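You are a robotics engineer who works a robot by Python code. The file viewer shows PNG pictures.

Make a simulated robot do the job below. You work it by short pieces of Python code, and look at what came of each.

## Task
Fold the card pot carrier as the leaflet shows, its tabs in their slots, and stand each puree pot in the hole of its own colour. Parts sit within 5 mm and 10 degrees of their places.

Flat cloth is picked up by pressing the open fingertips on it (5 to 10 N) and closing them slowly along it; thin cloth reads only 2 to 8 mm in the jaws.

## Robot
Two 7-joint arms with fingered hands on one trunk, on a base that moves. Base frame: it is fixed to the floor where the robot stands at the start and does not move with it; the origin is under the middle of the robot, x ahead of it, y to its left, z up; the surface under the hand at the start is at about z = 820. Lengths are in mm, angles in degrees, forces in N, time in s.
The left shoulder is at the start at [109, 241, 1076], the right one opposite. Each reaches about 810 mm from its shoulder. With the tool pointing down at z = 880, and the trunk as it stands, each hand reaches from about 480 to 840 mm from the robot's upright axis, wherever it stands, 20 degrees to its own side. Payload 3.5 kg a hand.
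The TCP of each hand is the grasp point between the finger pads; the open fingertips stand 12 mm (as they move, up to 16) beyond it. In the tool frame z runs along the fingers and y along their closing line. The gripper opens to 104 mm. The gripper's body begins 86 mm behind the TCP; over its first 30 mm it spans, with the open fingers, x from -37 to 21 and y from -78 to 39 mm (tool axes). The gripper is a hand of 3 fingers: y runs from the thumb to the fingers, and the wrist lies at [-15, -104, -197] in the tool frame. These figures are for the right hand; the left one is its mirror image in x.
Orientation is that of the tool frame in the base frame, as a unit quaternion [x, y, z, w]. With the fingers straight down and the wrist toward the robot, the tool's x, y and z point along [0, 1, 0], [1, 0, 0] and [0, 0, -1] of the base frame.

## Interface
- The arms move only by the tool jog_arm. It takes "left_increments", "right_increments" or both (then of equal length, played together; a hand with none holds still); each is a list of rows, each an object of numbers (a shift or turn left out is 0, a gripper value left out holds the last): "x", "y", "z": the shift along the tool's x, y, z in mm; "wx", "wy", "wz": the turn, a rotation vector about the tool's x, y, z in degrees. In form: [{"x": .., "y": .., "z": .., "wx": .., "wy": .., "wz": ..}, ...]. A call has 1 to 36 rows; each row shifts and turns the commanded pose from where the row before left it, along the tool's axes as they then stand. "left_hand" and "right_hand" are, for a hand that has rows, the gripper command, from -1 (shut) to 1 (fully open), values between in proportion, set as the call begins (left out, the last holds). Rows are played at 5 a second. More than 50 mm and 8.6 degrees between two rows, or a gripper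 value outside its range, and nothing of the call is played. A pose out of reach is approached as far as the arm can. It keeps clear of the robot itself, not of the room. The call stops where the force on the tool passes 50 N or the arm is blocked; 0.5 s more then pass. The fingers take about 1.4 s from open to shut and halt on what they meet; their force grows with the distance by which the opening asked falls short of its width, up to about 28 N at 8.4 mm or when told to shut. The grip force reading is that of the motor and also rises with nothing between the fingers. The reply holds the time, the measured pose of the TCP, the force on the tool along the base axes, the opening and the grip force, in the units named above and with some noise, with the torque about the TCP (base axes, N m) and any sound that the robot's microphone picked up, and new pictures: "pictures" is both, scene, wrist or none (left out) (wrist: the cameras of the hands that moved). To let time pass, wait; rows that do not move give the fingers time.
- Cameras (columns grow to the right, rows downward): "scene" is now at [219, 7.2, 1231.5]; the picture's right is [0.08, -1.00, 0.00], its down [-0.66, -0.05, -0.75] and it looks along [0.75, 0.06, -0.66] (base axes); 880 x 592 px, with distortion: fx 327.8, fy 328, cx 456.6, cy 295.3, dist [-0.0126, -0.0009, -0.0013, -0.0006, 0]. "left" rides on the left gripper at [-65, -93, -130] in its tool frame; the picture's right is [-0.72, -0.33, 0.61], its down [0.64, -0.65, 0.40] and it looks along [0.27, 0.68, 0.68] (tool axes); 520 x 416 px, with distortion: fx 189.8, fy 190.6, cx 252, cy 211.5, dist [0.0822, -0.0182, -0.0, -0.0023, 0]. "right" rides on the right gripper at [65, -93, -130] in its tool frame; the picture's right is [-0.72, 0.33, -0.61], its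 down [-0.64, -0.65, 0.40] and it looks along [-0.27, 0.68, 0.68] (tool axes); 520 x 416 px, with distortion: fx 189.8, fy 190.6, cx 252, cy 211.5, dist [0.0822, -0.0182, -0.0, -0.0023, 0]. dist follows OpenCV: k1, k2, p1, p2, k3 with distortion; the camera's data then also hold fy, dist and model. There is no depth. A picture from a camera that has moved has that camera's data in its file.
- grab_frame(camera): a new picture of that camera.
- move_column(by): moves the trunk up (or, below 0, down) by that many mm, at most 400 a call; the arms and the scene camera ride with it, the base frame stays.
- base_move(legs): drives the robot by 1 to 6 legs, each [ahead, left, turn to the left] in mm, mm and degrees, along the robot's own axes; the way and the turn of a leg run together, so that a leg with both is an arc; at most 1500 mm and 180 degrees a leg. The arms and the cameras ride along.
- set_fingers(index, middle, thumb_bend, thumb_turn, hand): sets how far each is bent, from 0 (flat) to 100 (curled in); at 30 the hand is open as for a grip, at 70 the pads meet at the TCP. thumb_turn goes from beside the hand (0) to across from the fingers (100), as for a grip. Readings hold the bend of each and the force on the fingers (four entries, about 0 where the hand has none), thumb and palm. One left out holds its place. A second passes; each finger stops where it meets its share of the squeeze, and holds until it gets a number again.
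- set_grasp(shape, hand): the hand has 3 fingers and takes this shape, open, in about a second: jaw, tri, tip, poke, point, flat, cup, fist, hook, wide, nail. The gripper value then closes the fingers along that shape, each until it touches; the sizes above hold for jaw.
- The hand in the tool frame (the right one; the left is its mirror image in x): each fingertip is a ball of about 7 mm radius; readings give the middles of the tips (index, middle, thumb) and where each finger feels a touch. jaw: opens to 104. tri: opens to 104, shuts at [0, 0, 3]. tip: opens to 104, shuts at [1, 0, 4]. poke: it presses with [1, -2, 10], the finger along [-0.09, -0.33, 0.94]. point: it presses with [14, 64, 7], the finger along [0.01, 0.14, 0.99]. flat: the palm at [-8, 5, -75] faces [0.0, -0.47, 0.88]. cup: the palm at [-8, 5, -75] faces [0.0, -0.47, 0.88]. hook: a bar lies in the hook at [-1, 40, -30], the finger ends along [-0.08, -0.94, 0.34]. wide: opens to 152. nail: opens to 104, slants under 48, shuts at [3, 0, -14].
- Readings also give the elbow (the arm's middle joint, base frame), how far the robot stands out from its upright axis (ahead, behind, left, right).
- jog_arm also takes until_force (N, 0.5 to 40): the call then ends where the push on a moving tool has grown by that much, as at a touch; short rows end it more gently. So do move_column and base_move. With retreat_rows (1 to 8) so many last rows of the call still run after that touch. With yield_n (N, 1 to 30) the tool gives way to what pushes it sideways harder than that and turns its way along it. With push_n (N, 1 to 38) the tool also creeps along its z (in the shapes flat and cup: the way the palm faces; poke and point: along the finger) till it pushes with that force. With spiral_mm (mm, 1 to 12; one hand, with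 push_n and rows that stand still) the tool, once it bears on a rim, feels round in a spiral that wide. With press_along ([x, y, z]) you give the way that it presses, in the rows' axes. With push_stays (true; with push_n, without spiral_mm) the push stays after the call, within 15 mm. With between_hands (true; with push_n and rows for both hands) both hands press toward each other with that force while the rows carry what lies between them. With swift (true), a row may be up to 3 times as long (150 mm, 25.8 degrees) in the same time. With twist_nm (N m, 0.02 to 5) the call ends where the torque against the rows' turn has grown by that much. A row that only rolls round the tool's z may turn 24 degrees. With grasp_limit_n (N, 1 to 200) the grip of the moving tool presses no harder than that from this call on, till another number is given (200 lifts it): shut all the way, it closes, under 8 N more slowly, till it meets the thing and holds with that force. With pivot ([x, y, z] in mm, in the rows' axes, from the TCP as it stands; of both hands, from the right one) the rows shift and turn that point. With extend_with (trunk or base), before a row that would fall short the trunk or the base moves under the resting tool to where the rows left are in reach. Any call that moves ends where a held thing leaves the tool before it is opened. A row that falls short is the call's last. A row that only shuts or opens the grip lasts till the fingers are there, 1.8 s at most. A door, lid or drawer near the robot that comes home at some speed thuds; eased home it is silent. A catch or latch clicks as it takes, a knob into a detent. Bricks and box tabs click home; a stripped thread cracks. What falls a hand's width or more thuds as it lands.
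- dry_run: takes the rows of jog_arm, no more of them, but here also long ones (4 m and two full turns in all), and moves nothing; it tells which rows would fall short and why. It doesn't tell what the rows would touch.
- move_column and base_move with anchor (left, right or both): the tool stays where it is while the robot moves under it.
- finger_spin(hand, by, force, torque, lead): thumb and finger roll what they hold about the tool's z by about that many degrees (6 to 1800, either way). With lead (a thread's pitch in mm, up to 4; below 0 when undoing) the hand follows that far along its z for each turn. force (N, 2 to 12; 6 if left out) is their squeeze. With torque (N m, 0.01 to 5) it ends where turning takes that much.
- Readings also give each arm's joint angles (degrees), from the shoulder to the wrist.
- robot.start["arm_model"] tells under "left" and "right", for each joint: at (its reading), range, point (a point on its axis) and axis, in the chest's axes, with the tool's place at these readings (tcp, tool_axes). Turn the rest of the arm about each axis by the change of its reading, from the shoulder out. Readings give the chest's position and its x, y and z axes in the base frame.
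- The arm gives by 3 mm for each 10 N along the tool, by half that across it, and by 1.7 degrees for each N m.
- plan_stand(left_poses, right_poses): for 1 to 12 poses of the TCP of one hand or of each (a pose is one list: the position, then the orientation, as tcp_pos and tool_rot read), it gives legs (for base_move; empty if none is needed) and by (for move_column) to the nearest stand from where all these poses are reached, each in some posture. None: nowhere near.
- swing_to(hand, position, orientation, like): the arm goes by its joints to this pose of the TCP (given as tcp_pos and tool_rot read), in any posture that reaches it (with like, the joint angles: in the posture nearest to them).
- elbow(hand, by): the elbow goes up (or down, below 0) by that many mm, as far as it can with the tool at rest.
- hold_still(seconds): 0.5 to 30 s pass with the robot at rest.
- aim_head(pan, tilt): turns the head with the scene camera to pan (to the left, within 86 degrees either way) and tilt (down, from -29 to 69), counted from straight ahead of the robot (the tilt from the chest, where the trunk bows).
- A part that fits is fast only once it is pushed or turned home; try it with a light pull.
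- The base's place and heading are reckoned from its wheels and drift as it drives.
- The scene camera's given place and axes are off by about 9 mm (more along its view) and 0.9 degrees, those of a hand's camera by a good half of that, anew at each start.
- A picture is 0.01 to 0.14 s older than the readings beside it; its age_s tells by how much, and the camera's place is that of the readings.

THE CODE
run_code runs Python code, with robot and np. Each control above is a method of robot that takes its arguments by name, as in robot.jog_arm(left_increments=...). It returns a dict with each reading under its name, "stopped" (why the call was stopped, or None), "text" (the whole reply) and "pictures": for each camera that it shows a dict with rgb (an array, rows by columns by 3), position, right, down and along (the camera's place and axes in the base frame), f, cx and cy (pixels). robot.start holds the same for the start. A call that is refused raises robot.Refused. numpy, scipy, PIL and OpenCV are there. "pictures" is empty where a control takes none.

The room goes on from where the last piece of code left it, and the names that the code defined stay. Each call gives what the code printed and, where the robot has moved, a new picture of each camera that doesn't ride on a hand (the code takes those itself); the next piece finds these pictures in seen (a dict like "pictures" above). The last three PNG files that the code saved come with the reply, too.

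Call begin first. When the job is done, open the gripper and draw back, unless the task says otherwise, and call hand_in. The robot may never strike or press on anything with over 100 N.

Request:
begin()

```text
The code runs in /workdir/runs/start0.
time_s: 0.0
left_tcp_pos: [470.3, 351.9, 1060.1]
left_tool_rot: [0.707, 0.707, 0.001, 0.001]
left_force: [-0.6, -0.6, 0.5]
left_wrist_torque: [0.0, -0.01, 0.0]
left_width: 103.8
left_finger_force: 0.0
left_shape: jaw
left_bend: [30.0, 30.0, 30.0, 97.0]
left_finger forces: [0.0, 0.0, 0.0, 0.0, 0.1, 0.0]
left_fingertips: [[-5.8, 58.0, 3.9], [10.7, 59.1, 4.3], [-0.4, -59.4, 1.7]]
left_joint angles: [79.1, 61.3, -15.2, 120.2, 74.3, -115.1, 37.5]
left_elbow: [256.2, 499.8, 1034.8]
right_tcp_pos: [551.1, -136.6, 1142.3]
right_tool_rot: [0.706, 0.708, -0.001, 0.0]
right_force: [-0.4, -0.1, 0.8]
right_wrist_torque: [0.01, 0.0, 0.0]
right_width: 103.4
right_finger_force: 0.1
right_shape: jaw
right_bend: [30.0, 30.0, 30.0, 97.0]
right_finger forces: [0.1, 0.1, 0.0, 0.1, 0.1, 0.0]
right_fingertips: [[6.6, 57.6, 3.0], [-11.0, 58.9, 4.9], [0.4, -59.6, 1.4]]
right_joint angles: [117.0, 25.8, -53.4, 94.3, 67.9, -115.2, 56.4]
right_elbow: [381.6, -351.1, 1156.7]
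trunk travel left (down, up): [-175.0, 579.0]
robot x, y, heading: [0.3, 1.9, 0.1]
stands out: [626.0, 240.0, 579.0, 426.0]
chest position: [88.5, 0.6, 1081.7]
chest axes: [[0.9685, 0.0, -0.2489], [0.0, 1.0, 0.0], [0.2489, 0.0, 0.9685]]
head pan, tilt: [4.4, 41.1]
at 0 s; pictures: scene
```

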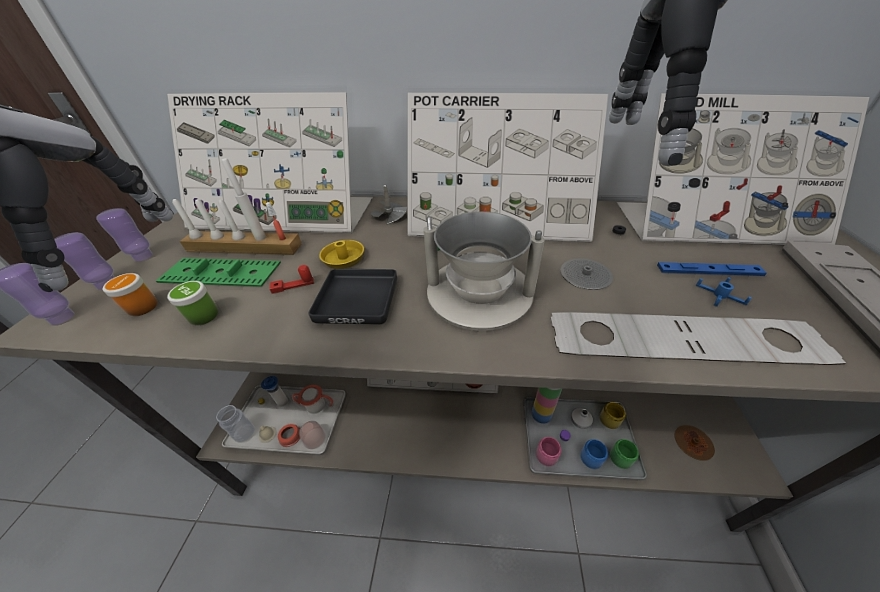

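```python
from PIL import Image
import cv2, json
print(robot.start.keys())
p=robot.start['pictures']['scene']
print({k:v for k,v in p.items() if k!='rgb'})
im=Image.fromarray(p['rgb'])
im.crop((400,85,615,245)).resize((1290,960),Image.LANCZOS).save('a.png')
im.crop((540,295,860,380)).resize((1600,425),Image.LANCZOS).save('b.png')
print(robot.start['arm_model'])
```

```text
dict_keys(['stopped', 'text', 'time_s', 'left_tcp_pos', 'left_tool_rot', 'left_force', 'left_wrist_torque', 'left_width', 'left_finger_force', 'left_shape', 'left_bend', 'left_finger forces', 'left_fingertips', 'left_joint angles', 'left_elbow', 'right_tcp_pos', 'right_tool_rot', 'right_force', 'right_wrist_torque', 'right_width', 'right_finger_force', 'right_shape', 'right_bend', 'right_finger forces', 'right_fingertips', 'right_joint angles', 'right_elbow', 'trunk travel left (down, up)', 'robot x, y, heading', 'stands out', 'chest position', 'chest axes', 'head pan, tilt', 'pictures', 'arm_model'])
{'position': array([ 219. ,    7.2, 1231.5]), 'right': array([ 0.0759, -0.9971,  0.    ]), 'down': array([-0.656 , -0.05  , -0.7531]), 'along': array([ 0.7509,  0.0572, -0.6579]), 'f': 327.8, 'cx': 456.6, 'cy': 295.3, 'fy': 328.0, 'dist': array([-0.0126, -0.0009, -0.0013, -0.0006,  0.    ]), 'model': 'radial', 'age_s': 0.025}
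{'left': {'at': [79.05, 61.27, -15.23, 120.24, 74.27, -115.14, 37.46], 'range': [[-66.0, 170.0], [-23.0, 147.0], [-147.0, 147.0], [2.0, 144.0], [-164.0, 164.0], [-115.0, 115.0], [-172.0, 172.0]], 'point': [[20.0, 173.5, 0.0], [20.0, 240.5, 0.0], [62.7, 319.9, -8.3], [174.1, 501.4, -1.6], [202.1, 472.2, 82.9], [224.1, 368.0, 239.3], [267.1, 368.0, 205.0]], 'axis': [[0.0, -1.0, 0.0], [0.1899, 0.0, 0.9818], [-0.472, -0.8769, 0.0913], [0.7807, -0.4638, -0.4187], [-0.1161, 0.5507, -0.8266], [-0.3794, -0.7937, -0.4755], [-0.7816, -0.0001, 0.6237]], 'slides': [False, False, False, False, False, False, False], 'tcp': [374.3, 352.9, 74.3], 'tool_axes': [[0.0, 1.0, 0.0001], [0.9685, 0.0, 0.2489], [0.2489, 0.0001, -0.9685]]}, 'right': {'at': [117.01, 25.76, -53.44, 94.31, 67.88, -115.17, 56.37], 'range': [[-66.0, 170.0], [-23.0, 147.0], [-147.0, 147.0], [2.0, 144.0], [-164.0, 164.0], [-115.0, 115.0], [-172.0, 172.0]], 'point': [[20.0, -173.5, 0.0], [20.0, -240.5, 0.0], [92.6, -279.8, 37.0], [263.2, -350.8, 143.2], [284.4, -294.5, 214.9], [280.7, -151.8, 339.2], [323.6, -151.8, 304.9]], 'axis': [[0.0, -1.0, 0.0], [0.4542, 0.0, -0.8909], [0.8023, -0.4346, 0.4091], [-0.5955, -0.5365, 0.598], [-0.02, 0.754, 0.6565], [0.5197, -0.5531, 0.6511], [0.7816, 0.0, -0.6238]], 'slides': [False, False, False, False, False, False, False], 'tcp': [430.9, -136.7, 174.1], 'tool_axes': [[-0.0005, 1.0, -0.0006], [0.9686, 0.0006, 0.2487], [0.2487, -0.0005, -0.9686]]}}
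at 0 s; pictures: a.png, b.png
```

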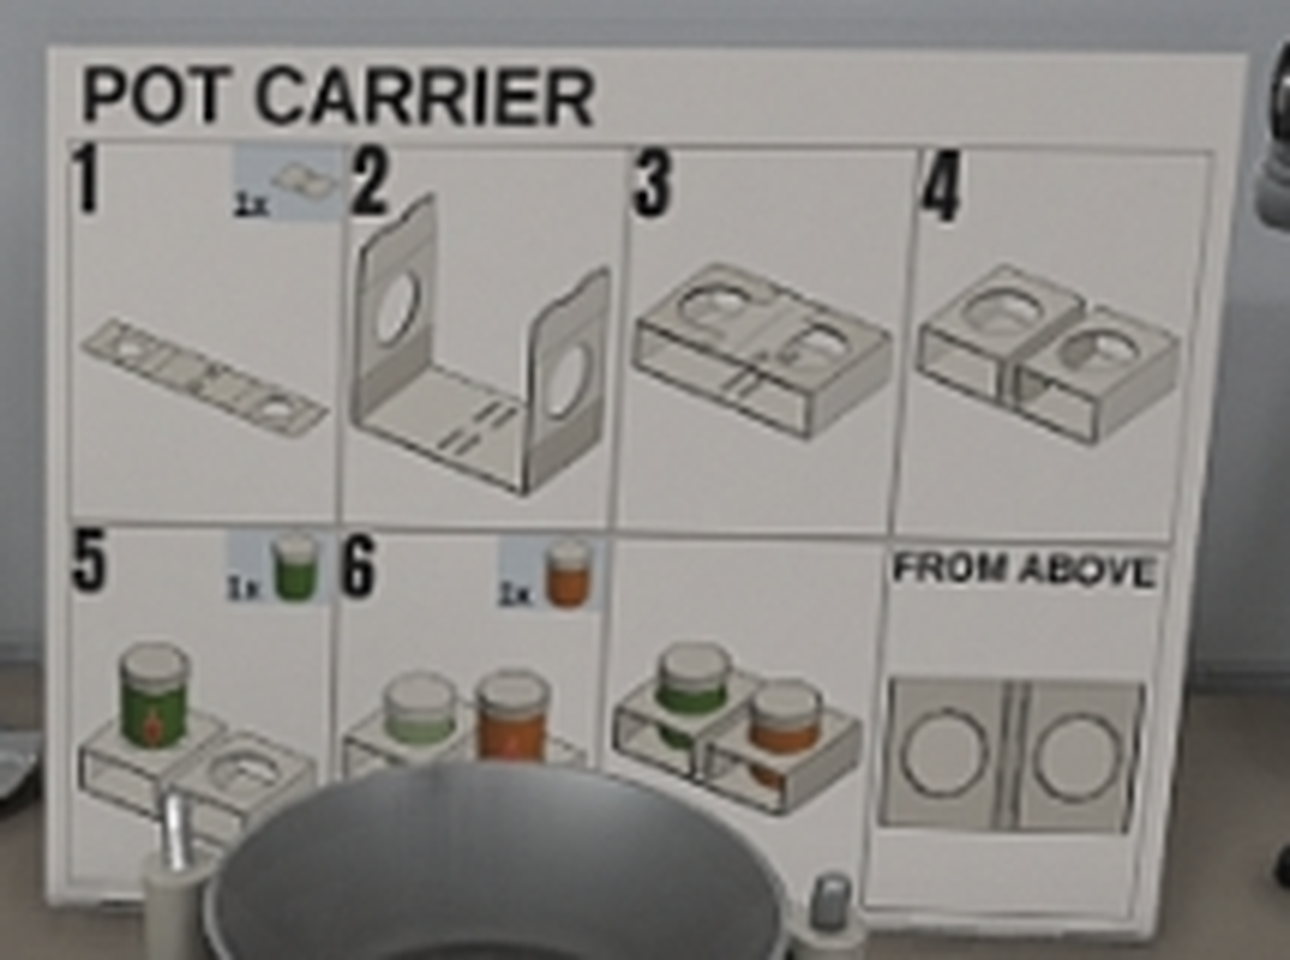

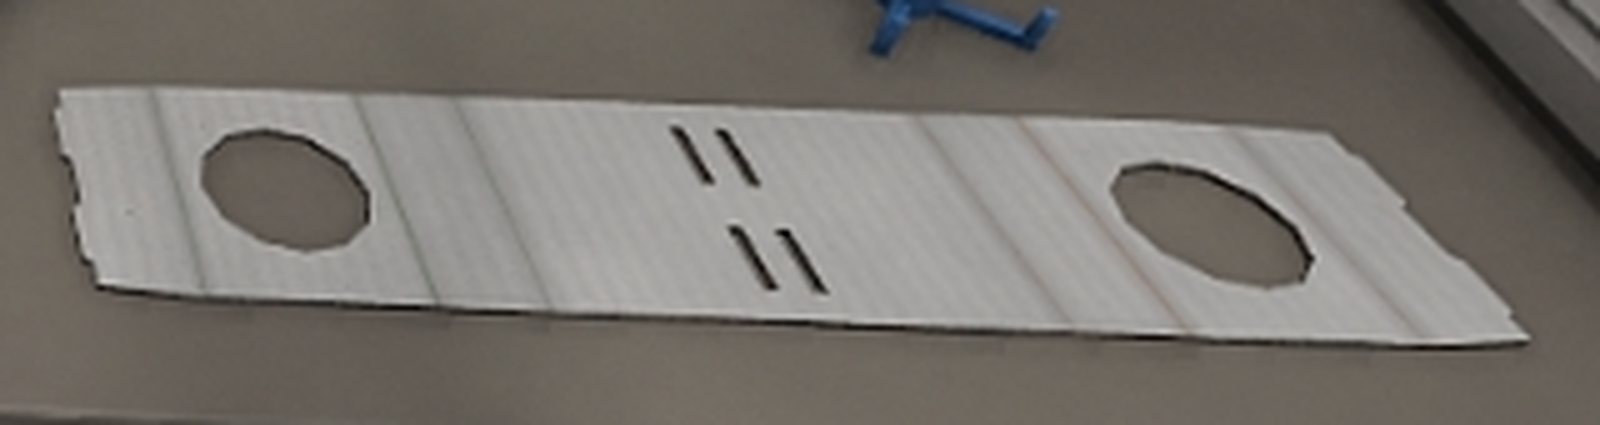

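```python
from scipy.spatial.transform import Rotation as R, Slerp
import time
def K(p): return np.array([[p['f'],0,p['cx']],[0,p.get('fy',p['f']),p['cy']],[0,0,1.]])
def CR(p): return np.array([p['right'],p['down'],p['along']])
def ray(p,u,v):
    n=cv2.undistortPoints(np.array([[[u,v]]],float),K(p),np.array(p['dist'],float))[0,0]
    d=CR(p).T@np.array([n[0],n[1],1.]); return d/np.linalg.norm(d)
def onz(p,u,v,z=820):
    d=ray(p,u,v); o=np.array(p['position']); return o+d*(z-o[2])/d[2]
def proj(p,X):
    X=np.atleast_2d(np.array(X,float)); c=(X-np.array(p['position']))@CR(p).T
    return cv2.projectPoints(c,np.zeros(3),np.zeros(3),K(p),np.array(p['dist'],float))[0][:,0]
def tri(obs):
    A=np.zeros((3,3));b=np.zeros(3)
    for p,u,v in obs:
        d=ray(p,u,v);M=np.eye(3)-np.outer(d,d);A+=M;b+=M@np.array(p['position'])
    X=np.linalg.solve(A,b)
    return X,[np.linalg.norm(np.cross(X-np.array(p['position']),ray(p,u,v))) for p,u,v in obs]
def crop(p,box,s,name):
    im=Image.fromarray(p['rgb']).crop(box); im.resize((int(im.width*s),int(im.height*s)),Image.BICUBIC).save(name)
np.set_printoptions(precision=1,suppress=True)
p0=p
def bp(x,y): return (540+x/5-0.4,295+y/5-.4)
for n,(x,y) in dict(lf=(60,90),ln=(100,283),rf=(1330,133),rn=(1527,338),c1f=(153,88),c1n=(207,290),c2f=(355,94),c2n=(438,300),c3f=(455,98),c3n=(550,305),s1a=(677,127),s1b=(708,182),s2a=(722,130),s2b=(755,185),s3a=(735,228),s3b=(772,288),s4a=(783,230),s4b=(823,292),d3f=(915,115),d3n=(1072,322),d2f=(1020,118),d2n=(1190,328),d1f=(1220,127),d1n=(1428,337)).items():
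    print(n,onz(p,*bp(x,y),822))
for n,(x,y) in dict(edgeL=(0,348),edgeM=(440,375),edgeR=(870,391),green=(201,314),orange=(140,306),mill=(481,296),tray=(790,243),tray2=(879,335),spider=(722,295),disc=(586,274)).items(): print(n,onz(p,x,y))
```

```text
lf [ 652.2 -130.7  822. ]
ln [ 563.9 -131.   822. ]
rf [ 662.6 -578.   822. ]
rn [ 572.4 -576.3  822. ]
c1f [ 655.8 -164.2  822. ]
c1n [ 563.5 -164.5  822. ]
c2f [ 658.  -236.1  822. ]
c2n [ 564.7 -236.8  822. ]
c3f [ 658.5 -271.5  822. ]
c3n [ 565.1 -271.6  822. ]
s1a [ 649.2 -345.3  822. ]
s1b [ 623.  -344.8  822. ]
s2a [ 648.9 -360.6  822. ]
s2b [ 622.7 -360.3  822. ]
s3a [ 602.3 -344.8  822. ]
s3b [ 577.1 -345.4  822. ]
s4a [ 602.6 -360.4  822. ]
s4b [ 576.6 -361.   822. ]
d3f [ 661.5 -433.3  822. ]
d3n [ 569.5 -434.4  822. ]
d2f [ 662.6 -470.4  822. ]
d2n [ 569.6 -470.6  822. ]
d1f [ 662.9 -540.   822. ]
d1n [ 570.8 -544.6  822. ]
edgeL [497.9 782.2 820. ]
edgeM [506.3  53.9 820. ]
edgeR [ 521.5 -574.6  820. ]
green [602.  498.1 820. ]
orange [612.8 626.8 820. ]
mill [690.2  -3.5 820. ]
tray [ 935.3 -732.9  820. ]
tray2 [ 638.7 -687.   820. ]
spider [ 727.6 -467.2  820. ]
disc [ 775.4 -218.6  820. ]
at 0 s; pictures: none, as the robot has not moved
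```

```python
r=robot.aim_head(pan=-55,tilt=45); Image.fromarray(r['pictures']['scene']['rgb']).save('a.png'); pR=r['pictures']['scene']
r=robot.aim_head(pan=50,tilt=45); Image.fromarray(r['pictures']['scene']['rgb']).save('b.png'); pL=r['pictures']['scene']
r=robot.aim_head(pan=-35,tilt=45)
print(r['text'])
g=robot.grab_frame(camera='right'); print(g.keys()); Image.fromarray(g['pictures']['right']['rgb']).resize((1040,832),Image.BICUBIC).save('c.png')
```

```text
time_s: 5.9
left_tcp_pos: [470.3, 351.9, 1060.1]
left_tool_rot: [0.707, 0.707, 0.001, 0.001]
left_force: [1.0, -0.6, -1.1]
left_wrist_torque: [0.0, -0.03, 0.03]
left_width: 103.8
left_finger_force: 0.1
left_shape: jaw
left_bend: [30.0, 30.0, 30.0, 97.0]
left_finger forces: [0.0, 0.0, 0.0, 0.1, 0.1, 0.1]
left_fingertips: [[-5.8, 58.0, 3.9], [10.7, 59.1, 4.3], [-0.4, -59.4, 1.7]]
left_joint angles: [79.1, 61.3, -15.2, 120.2, 74.3, -115.1, 37.5]
left_elbow: [256.2, 499.8, 1034.8]
right_tcp_pos: [551.1, -136.6, 1142.3]
right_tool_rot: [0.706, 0.708, -0.001, 0.0]
right_force: [-0.9, -0.2, -0.1]
right_wrist_torque: [0.01, 0.01, -0.01]
right_width: 103.4
right_finger_force: 0.1
right_shape: jaw
right_bend: [30.0, 30.0, 30.0, 97.0]
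right_finger forces: [0.1, 0.0, 0.0, 0.0, 0.0, 0.0]
right_fingertips: [[6.6, 57.6, 3.0], [-11.0, 58.9, 4.9], [0.4, -59.6, 1.4]]
right_joint angles: [117.0, 25.8, -53.4, 94.3, 67.9, -115.2, 56.4]
right_elbow: [381.6, -351.1, 1156.7]
trunk travel left (down, up): [-175.0, 579.0]
robot x, y, heading: [0.3, 1.9, 0.1]
stands out: [626.0, 240.0, 579.0, 426.0]
chest position: [88.5, 0.6, 1081.7]
chest axes: [[0.9685, 0.0, -0.2489], [0.0, 1.0, 0.0], [0.2489, 0.0, 0.9685]]
head pan, tilt: [-35.0, 45.0]
dict_keys(['stopped', 'text', 'taken', 'pictures'])
at 6 s; pictures: scene, a.png, b.png, c.png
```

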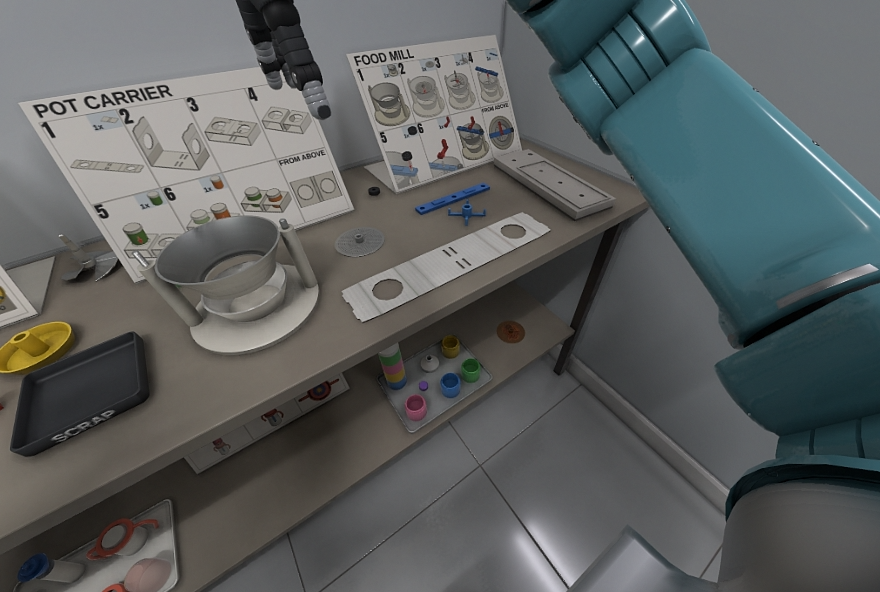

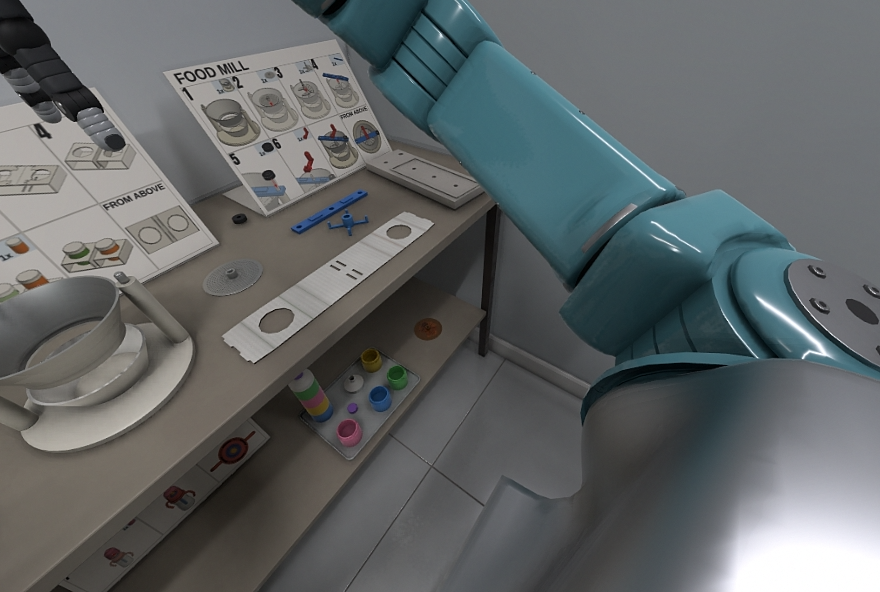

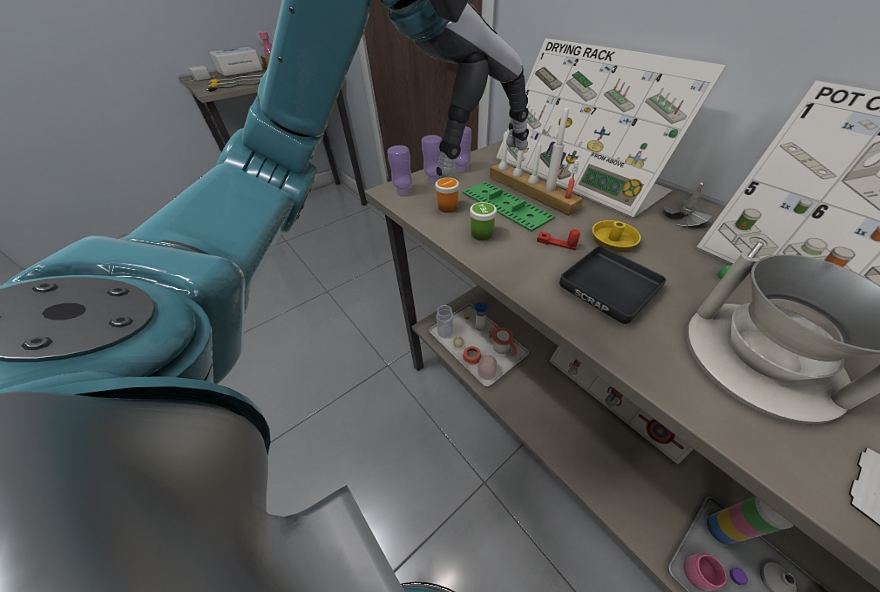

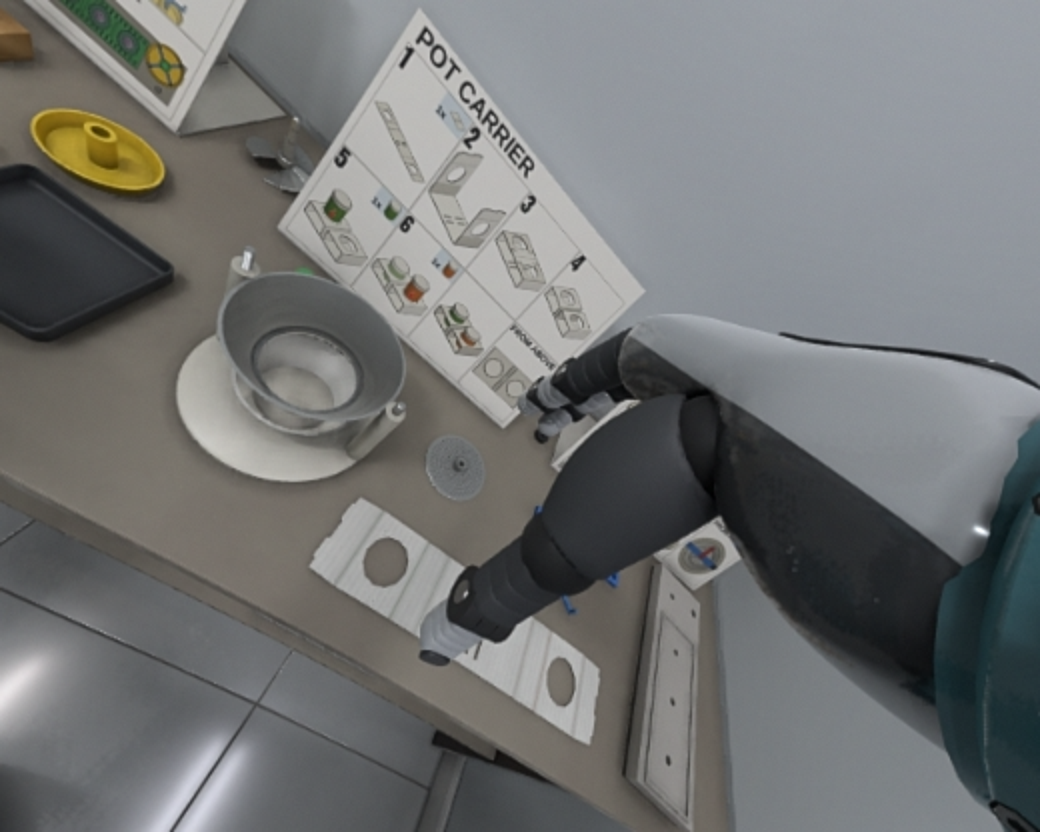

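```python
p=seen['scene']
for uv in [(575,378),(650,450),(722,513)]: print('wallbase',onz(p,*uv,0))
for uv in [(648,204),(527,140),(400,320),(0,537)]: print('table',onz(p,*uv,820))
print(onz(p,560,375,0))
print(onz(pR,505,360,0),onz(pR,578,400,0))
# table height from two views
print(tri([(p0,*bp(100,283)),(p,361,321)]))
```

```text
wallbase [ 510.  -882.2    0. ]
wallbase [ 153.8 -874.2    0. ]
wallbase [ -96.7 -885.7    0. ]
table [ 520.8 -848.4  820. ]
table [ 996.7 -898.4  820. ]
table [ 537.9 -176.8  820. ]
table [511.7 302.3 820. ]
[ 556.8 -841.1    0. ]
[ 472.4 -870.2    0. ] [ 138.1 -870.6    0. ]
(array([ 520.5, -113.7,  875. ]), [np.float64(0.9760648145939953), np.float64(0.9760648145939865)])
at 6 s; pictures: none, as the robot has not moved
```

```python
S={}
def upd(r):
    for k,v in r.items():
        if k not in('pictures',): S[k]=v
    return r
upd(robot.start)
def pose(h): return np.array(S[h+'_tcp_pos'],float),R.from_quat(S[h+'_tool_rot'])
def RM(z,y):
    z=np.array(z,float);z/=np.linalg.norm(z);y=np.array(y,float);y=y-z*(y@z);y/=np.linalg.norm(y)
    return R.from_matrix(np.array([np.cross(y,z),y,z]).T)
DOWN=RM([0,0,-1],[1,0,0])
def Rx(a): return R.from_euler('x',a,degrees=True)
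def Ry(a): return R.from_euler('y',a,degrees=True)
def Rz(a): return R.from_euler('z',a,degrees=True)
def interp(start,wps,step=30,rstep=7):
    out=[];p,q=start
    for P,Q in wps:
        P=np.array(P,float);Q=q if Q is None else Q
        rv=(q.inv()*Q).as_rotvec()
        n=max(1,int(np.ceil(max(np.linalg.norm(P-p)/step,np.degrees(np.linalg.norm(rv))/rstep)-1e-6)))
        for i in range(1,n+1): out.append((p+(P-p)*i/n,q*R.from_rotvec(rv*i/n)))
        p,q=P,Q
    return out
def torows(start,poses):
    rows=[];p,q=start
    for P,Q in poses:
        d=q.inv().apply(P-p);w=np.degrees((q.inv()*Q).as_rotvec())
        rows.append(dict(zip(['x','y','z','wx','wy','wz'],[float(round(v,3)) for v in list(d)+list(w)])));p,q=P,Q
    return rows
def show(hs=('left','right')):
    if isinstance(hs,str): hs=[hs]
    for h in hs:
        p,q=pose(h);M=q.as_matrix()
        print(h,'p',p,'z',np.round(M[:,2],2).tolist(),'y',np.round(M[:,1],2).tolist(),'F',S[h+'_force'],'w',S[h+'_width'],'gf',S[h+'_finger_force'],'ff',S[h+'_finger forces'],'\n    q',S[h+'_joint angles'],'elb',S[h+'_elbow'])
def extra(r):
    known=('time_s','left_','right_','trunk travel','robot x','stands out','chest','head pan')
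    t=[l for l in r['text'].split('\n') if not l.startswith(known)]
    if t or r.get('stopped'): print('>>',r.get('stopped'),'|',' '.join(t))
PIC={}
def mv(left=None,right=None,step=30,rstep=7,hold=0,quiet=False,starts={},**kw):
    rows={}
    for h,w in (('left',left),('right',right)):
        if w is not None:
            st=starts.get(h,pose(h))
            rows[h]=torows(st,interp(st,w,step,rstep))+[{'x':0.}]*hold
    n=max(len(v) for v in rows.values())
    for h in rows: rows[h]=rows[h]+[{'x':0.}]*(n-len(rows[h]))
    for i in range(0,n,36):
        r=upd(robot.jog_arm(**{h+'_increments':v[i:i+36] for h,v in rows.items()},**kw))
        extra(r); PIC.update(r['pictures'])
        if r['stopped']: break
    if not quiet: show(list(rows))
    return r
def dry(h,wps):
    st=pose(h); rows=torows(st,interp(st,wps,200,40))
    r=robot.dry_run(**{h+'_increments':rows}); print(r['text']); return r
def grab(c,name=None,s=2,box=None):
    p=robot.grab_frame(camera=c)['pictures'][c]; PIC[c]=p
    if name: crop(p,box or (0,0,p['rgb'].shape[1],p['rgb'].shape[0]),s,name)
    return p
r=upd(robot.aim_head(pan=-10,tilt=48))
r=upd(robot.base_move(legs=[[0,-260,0]])); print(r['text'])
```

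```text
time_s: 9.4
left_tcp_pos: [470.6, 81.0, 1059.6]
left_tool_rot: [0.708, 0.706, 0.001, 0.001]
left_force: [-0.3, 0.1, -0.1]
left_wrist_torque: [-0.04, 0.01, -0.01]
left_width: 103.8
left_finger_force: 0.1
left_shape: jaw
left_bend: [30.0, 30.0, 30.0, 97.0]
left_finger forces: [0.1, 0.1, 0.1, 0.0, 0.1, 0.0]
left_fingertips: [[-5.8, 58.0, 3.9], [10.7, 59.1, 4.3], [-0.4, -59.4, 1.7]]
left_joint angles: [79.1, 61.3, -15.2, 120.2, 74.3, -115.1, 37.5]
left_elbow: [257.2, 228.7, 1033.8]
right_tcp_pos: [550.1, -409.0, 1142.4]
right_tool_rot: [0.706, 0.708, -0.001, 0.0]
right_force: [-0.9, -0.9, -0.6]
right_wrist_torque: [0.02, -0.03, -0.01]
right_width: 103.4
right_finger_force: 0.0
right_shape: jaw
right_bend: [30.0, 30.0, 30.0, 97.0]
right_finger forces: [0.0, 0.1, 0.0, 0.0, 0.1, 0.0]
right_fingertips: [[6.6, 57.6, 3.0], [-11.0, 58.9, 4.9], [0.4, -59.6, 1.4]]
right_joint angles: [117.0, 25.8, -53.4, 94.3, 67.9, -115.2, 56.4]
right_elbow: [376.7, -623.1, 1156.2]
trunk travel left (down, up): [-175.0, 579.0]
robot x, y, heading: [-1.1, -269.8, -0.1]
stands out: [626.0, 240.0, 578.0, 426.0]
chest position: [89.0, -271.4, 1081.3]
chest axes: [[0.9685, -0.0013, -0.2489], [0.0013, 1.0, 0.0001], [0.2489, -0.0005, 0.9685]]
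head pan, tilt: [-10.0, 47.9]
at 9 s; pictures: scene
```

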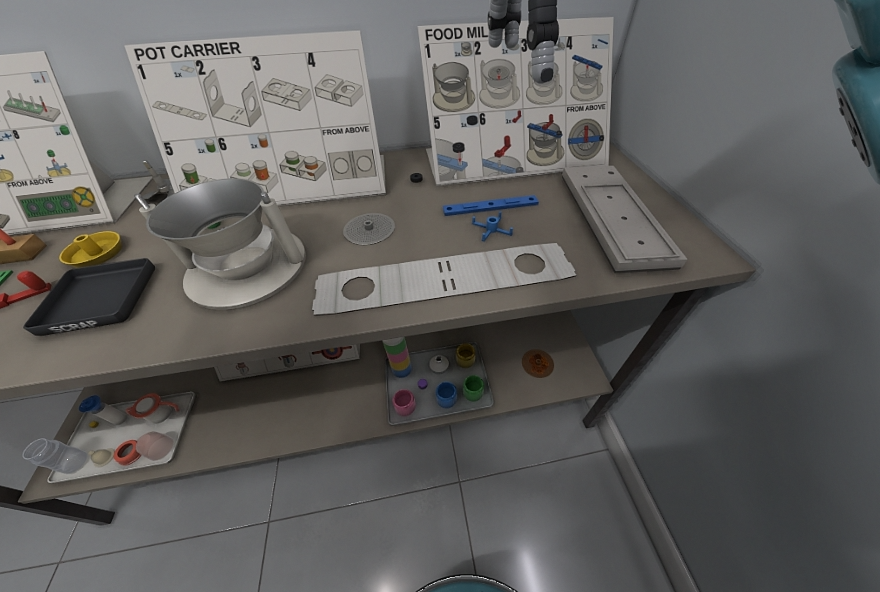

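```python
p1=seen['scene']
for a,b in [(bp(100,283),(313.5,314)),(bp(1527,338),(576.5,275.5)),(bp(1330,133),(556,243))]: print(tri([(p0,*a),(p1,*b)]))
dry('right',[([600,-430,930],DOWN)])
mv(right=[([600,-430,930],DOWN)])
grab('right','a.png',2.5)
```

```text
(array([ 555.7, -127.6,  832.5]), [np.float64(0.49836844248687545), np.float64(0.49836844248679535)])
(array([ 556.5, -549.7,  840.9]), [np.float64(0.3304403975566326), np.float64(0.330440397556786)])
(array([ 637.8, -545.1,  845.2]), [np.float64(0.2474649145539298), np.float64(0.24746491455399228)])
every row is in reach
right fingertips at the last pose, as now bent (base frame): [[658.0, -424.0, 927.0], [659.0, -441.0, 926.0], [541.0, -429.0, 928.0]]
>> None | right joints allow a turn about the tool's z of: [130.0, -130.0]
right p [ 599.2 -430.7  928. ] z [-0.0, -0.0, -1.0] y [1.0, 0.0, -0.0] F [-0.5, -0.2, -0.8] w 103.4 gf 0.0 ff [0.0, 0.1, 0.0, 0.0, 0.1, 0.0] 
    q [98.7, 38.9, -73.4, 105.7, 55.8, -87.3, 62.7] elb [358.3, -681.0, 1060.0]
at 11 s; pictures: scene, a.png
```

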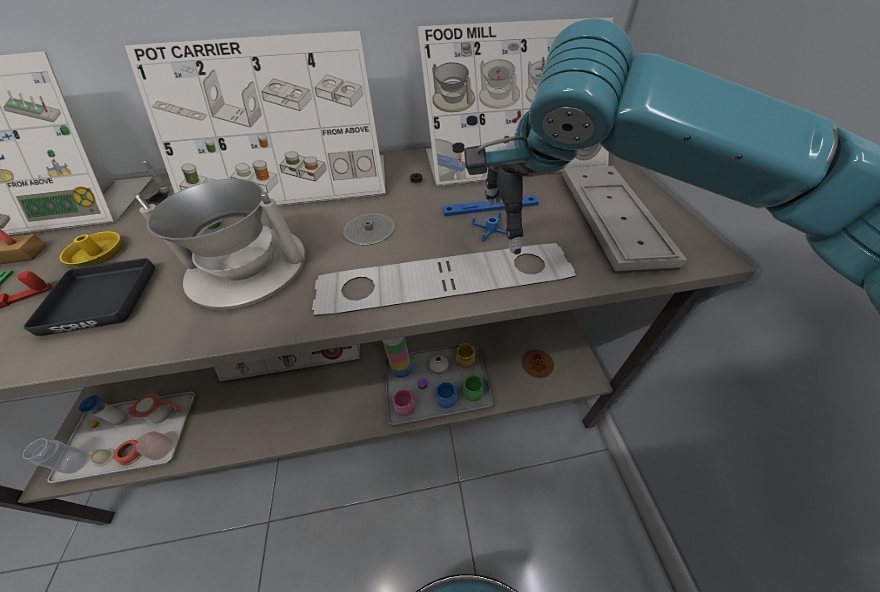

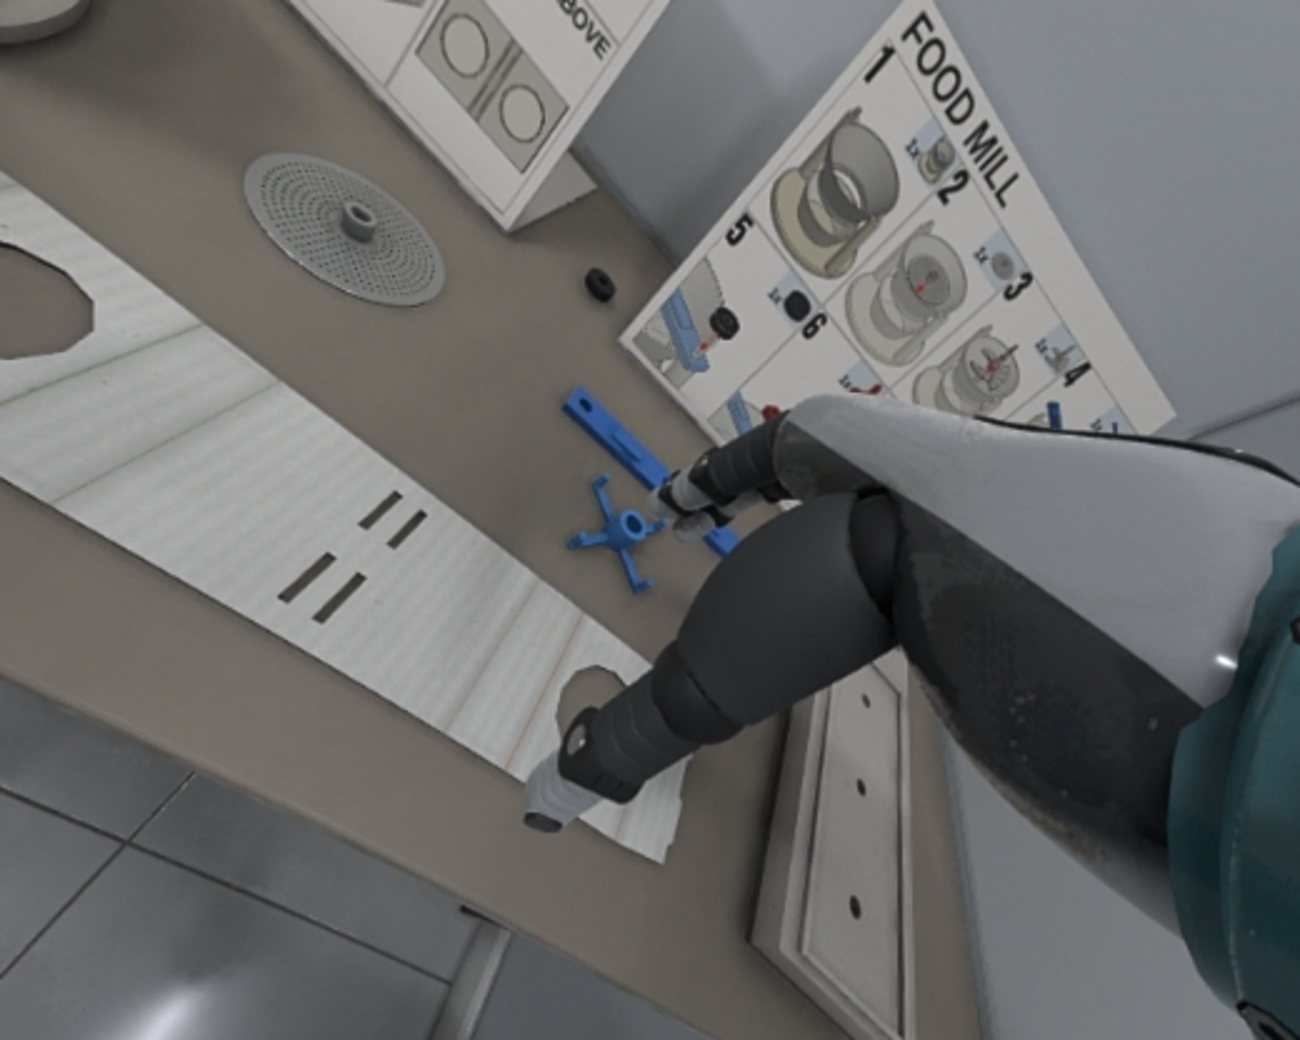

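```python
Q=Rz(80)*DOWN
dry('right',[([520,-330,980],Q)])
mv(right=[([520,-330,980],Q)])
ims=[]
def snap(tag,h='right'):
    p=grab('scene'); c=proj(p,pose(h)[0]+np.array([0,0,40]))[0].astype(int)
    im=Image.fromarray(p['rgb']).crop((c[0]-130,c[1]-110,c[0]+130,c[1]+80)).resize((650,475),Image.BICUBIC)
    a=np.array(im); cv2.putText(a,tag,(5,25),0,0.8,(255,255,0),2); ims.append(a)
    print(tag,S[h+'_fingertips'],S[h+'_bend'],S[h+'_width'])
def sheet(name,cols=3):
    while len(ims)%cols: ims.append(np.zeros_like(ims[0]))
    Image.fromarray(np.vstack([np.hstack(ims[i:i+cols]) for i in range(0,len(ims),cols)])).save(name); ims.clear()
def grip(h,v,n=1,**kw):
    r=upd(robot.jog_arm(**{h+'_increments':[{'x':0.}]*n,h+'_hand':v},**kw)); extra(r); return r
def shape(h,s): r=upd(robot.set_grasp(shape=s,hand=h)); extra(r); return r
snap('jaw open'); grip('right',-1); snap('jaw shut')
shape('right','nail'); grip('right',-0.4); snap('nail -0.4'); grip('right',-1); snap('nail shut')
shape('right','tip'); grip('right',-1); snap('tip shut')
shape('right','poke'); snap('poke')
shape('right','point'); snap('point')
shape('right','hook'); snap('hook')
shape('right','flat'); snap('flat')
sheet('a.png')
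```

```text
every row is in reach
right fingertips at the last pose, as now bent (base frame): [[526.0, -270.0, 979.0], [543.0, -272.0, 979.0], [511.0, -387.0, 980.0]]
>> None | right joints allow a turn about the tool's z of: [210.0, -100.0]
right p [ 520.  -329.2  983.4] z [0.0, 0.0, -1.0] y [0.18, 0.98, 0.0] F [-0.2, -0.2, 1.2] w 103.4 gf 0.2 ff [0.0, 0.2, 0.0, 0.0, 0.1, 0.0] 
    q [99.0, 31.8, -62.9, 97.0, 97.8, -78.6, -15.0] elb [379.1, -649.3, 1061.1]
jaw open [[6.6, 57.6, 3.0], [-11.0, 58.9, 4.9], [0.4, -59.6, 1.4]] [30.0, 30.0, 30.0, 97.0] 103.4
>> None | right joints allow a turn about the tool's z of: [210.0, -100.0]
jaw shut [[6.0, 3.8, 4.9], [-10.5, 2.5, 4.4], [-0.1, -8.1, 2.8]] [69.0, 71.0, 70.0, 100.0] 0.1
>> None | right joints allow a turn about the tool's z of: [210.0, -100.0]
nail -0.4 [[1.9, 21.6, -14.3], [-8.6, -4.3, -46.9], [1.9, -23.6, -14.9]] [71.0, 93.0, 50.0, 100.0] 31.1
>> None | right joints allow a turn about the tool's z of: [210.0, -100.0]
nail shut [[4.3, 5.2, -12.8], [-8.6, -4.3, -46.9], [1.6, -8.2, -13.8]] [76.0, 93.0, 51.0, 100.0] 0.0
>> None | right joints allow a turn about the tool's z of: [210.0, -100.0]
tip shut [[0.4, 17.2, 4.5], [-8.6, -4.3, -46.9], [0.3, -7.0, 3.4]] [61.0, 93.0, 72.0, 100.0] 7.6
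poke [[1.6, 5.8, 5.6], [-9.8, -3.5, -44.4], [11.4, 1.0, -38.4]] [65.0, 92.0, 100.0, 92.0] 0.3
point [[14.1, 66.6, -2.2], [-10.6, -8.8, -50.9], [18.6, 34.0, -27.7]] [25.0, 96.0, 99.0, 62.0] 0.3
hook [[7.7, 35.9, -15.1], [-9.7, 40.3, -7.9], [47.5, 50.2, -42.8]] [56.0, 48.0, 77.0, 17.0] 39.9
flat [[11.1, 91.9, -21.1], [-11.3, 103.8, -15.4], [41.2, 55.9, -46.1]] [4.0, 2.0, 34.0, 15.0] 95.8
at 36 s; pictures: scene, a.png
```

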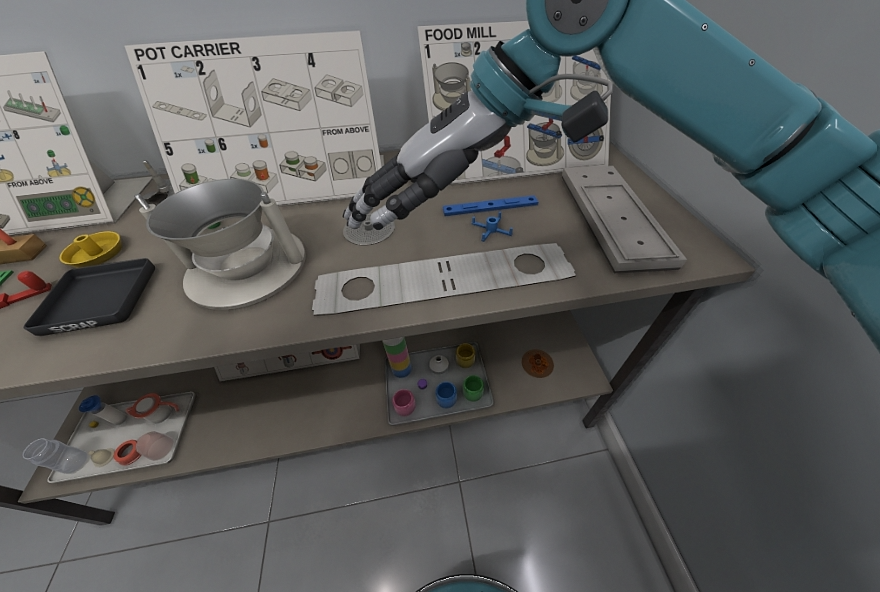

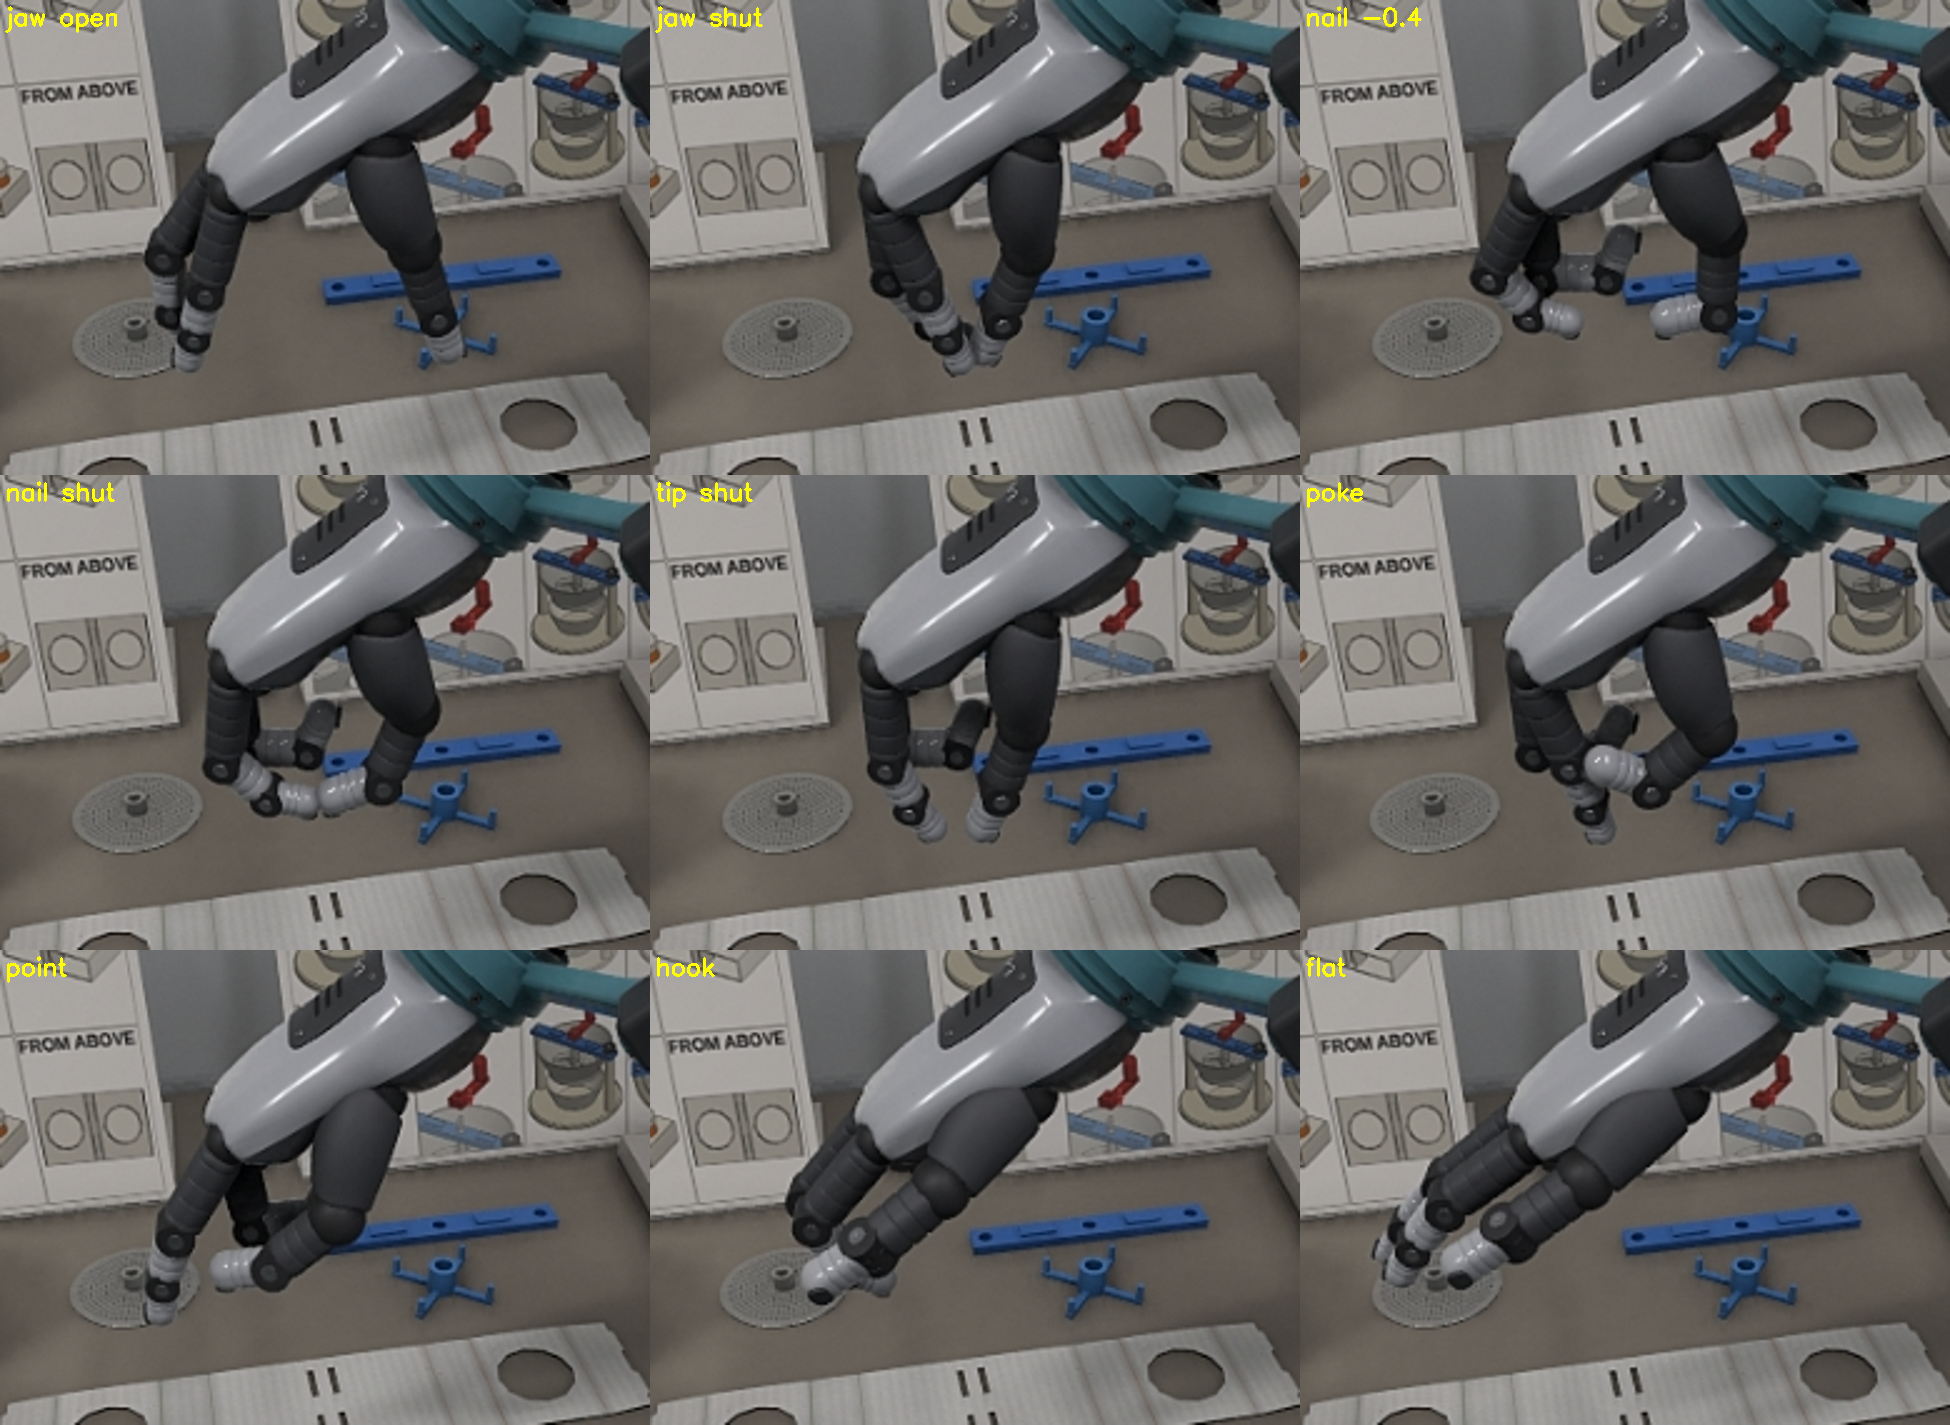

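```python
shape('right','poke'); grip('right',1,n=4); print(S['right_fingertips'])
def tips(h):
    p,q=pose(h); return p+q.apply(np.array(S[h+'_fingertips']))
mv(right=[([535,-330,870],DOWN)])
print(tips('right'))
mv(right=[([535,-330,815],DOWN)],step=3,until_force=3)
print(tips('right')); 
r=upd(robot.hold_still(seconds=0.6)); print(r['text'])
grab('right','a.png',2.5)
```

```text
>> None | right joints allow a turn about the tool's z of: [210.0, -100.0]
[[1.6, 0.6, 2.8], [-10.1, -3.5, -46.7], [5.3, -2.9, -41.3]]
>> None | right joints allow a turn about the tool's z of: [110.0, -220.0]
right p [ 535.7 -330.2  868.5] z [-0.0, 0.0, -1.0] y [1.0, 0.0, -0.0] F [-1.1, 0.1, -0.3] w 0.3 gf 0.0 ff [0.1, 0.0, 0.0, 0.0, 0.1, 0.1] 
    q [92.9, 26.0, -79.1, 114.3, 46.0, -95.4, 81.8] elb [387.1, -621.9, 1024.9]
[[ 534.6 -327.5  865.2]
 [ 532.4 -340.5  915.2]
 [ 533.  -325.1  909.8]]
>> stopped in row 16 (right hand): the force on the tool changed by as much as was asked; the commanded pose now lies on the row's line, as far along as the tool got | right joints allow a turn about the tool's z of: [110.0, -220.0] stopped in row 16 (right hand): the force on the tool changed by as much as was asked; the commanded pose now lies on the row's line, as far along as the tool got
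right p [ 535.2 -328.   831. ] z [0.0, 0.0, -1.0] y [1.0, -0.0, 0.0] F [1.1, -0.5, 2.2] w 0.3 gf 0.0 ff [1.8, 0.0, 0.1, 0.1, 0.0, 0.1] 
    q [88.8, 25.8, -81.9, 113.4, 40.2, -92.7, 83.0] elb [382.0, -618.3, 1001.0]
[[ 534.9 -325.5  828.5]
 [ 531.5 -338.2  877.7]
 [ 532.1 -322.7  872.3]]
time_s: 45.4
left_tcp_pos: [470.5, 80.7, 1059.6]
left_tool_rot: [0.708, 0.706, 0.001, 0.001]
left_force: [0.1, -0.4, -0.3]
left_mean force: [0.05, -0.2, -0.06]
left_wrist_torque: [-0.01, -0.03, 0.03]
left_width: 103.8
left_finger_force: 0.2
left_shape: jaw
left_bend: [30.0, 30.0, 30.0, 97.0]
left_finger forces: [0.0, 0.0, 0.0, 0.1, 0.0, 0.1]
left_fingertips: [[-5.8, 58.0, 3.9], [10.7, 59.1, 4.3], [-0.4, -59.4, 1.7]]
left_joint angles: [79.4, 61.3, -15.3, 120.2, 74.4, -115.3, 37.5]
left_elbow: [260.9, 227.2, 1036.5]
right_tcp_pos: [536.2, -328.8, 830.9]
right_tool_rot: [0.709, 0.705, 0.002, 0.001]
right_force: [1.0, -0.8, 2.4]
right_mean force: [0.29, -0.03, 2.23]
right_wrist_torque: [0.04, -0.03, 0.03]
right_width: 0.3
right_finger_force: 0.1
right_shape: poke
right_bend: [71.0, 93.0, 100.0, 100.0]
right_finger forces: [2.6, 0.0, 0.1, 0.1, 0.1, 0.0]
right_fingertips: [[2.5, -0.3, 2.5], [-10.1, -3.5, -46.7], [5.3, -2.9, -41.3]]
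right_touch: [[5.4, 4.0, 11.1], -, -]
right_joint angles: [88.7, 25.8, -81.9, 113.6, 40.1, -92.9, 83.1]
right_elbow: [382.0, -618.3, 1001.0]
trunk travel left (down, up): [-174.0, 580.0]
robot x, y, heading: [-1.1, -270.3, -0.1]
stands out: [578.0, 240.0, 579.0, 406.0]
chest position: [90.0, -272.5, 1079.4]
chest axes: [[0.9683, -0.0012, -0.2498], [0.0013, 1.0, 0.0], [0.2498, -0.0003, 0.9683]]
head pan, tilt: [-10.0, 47.9]
at 45 s; pictures: scene, a.png
```

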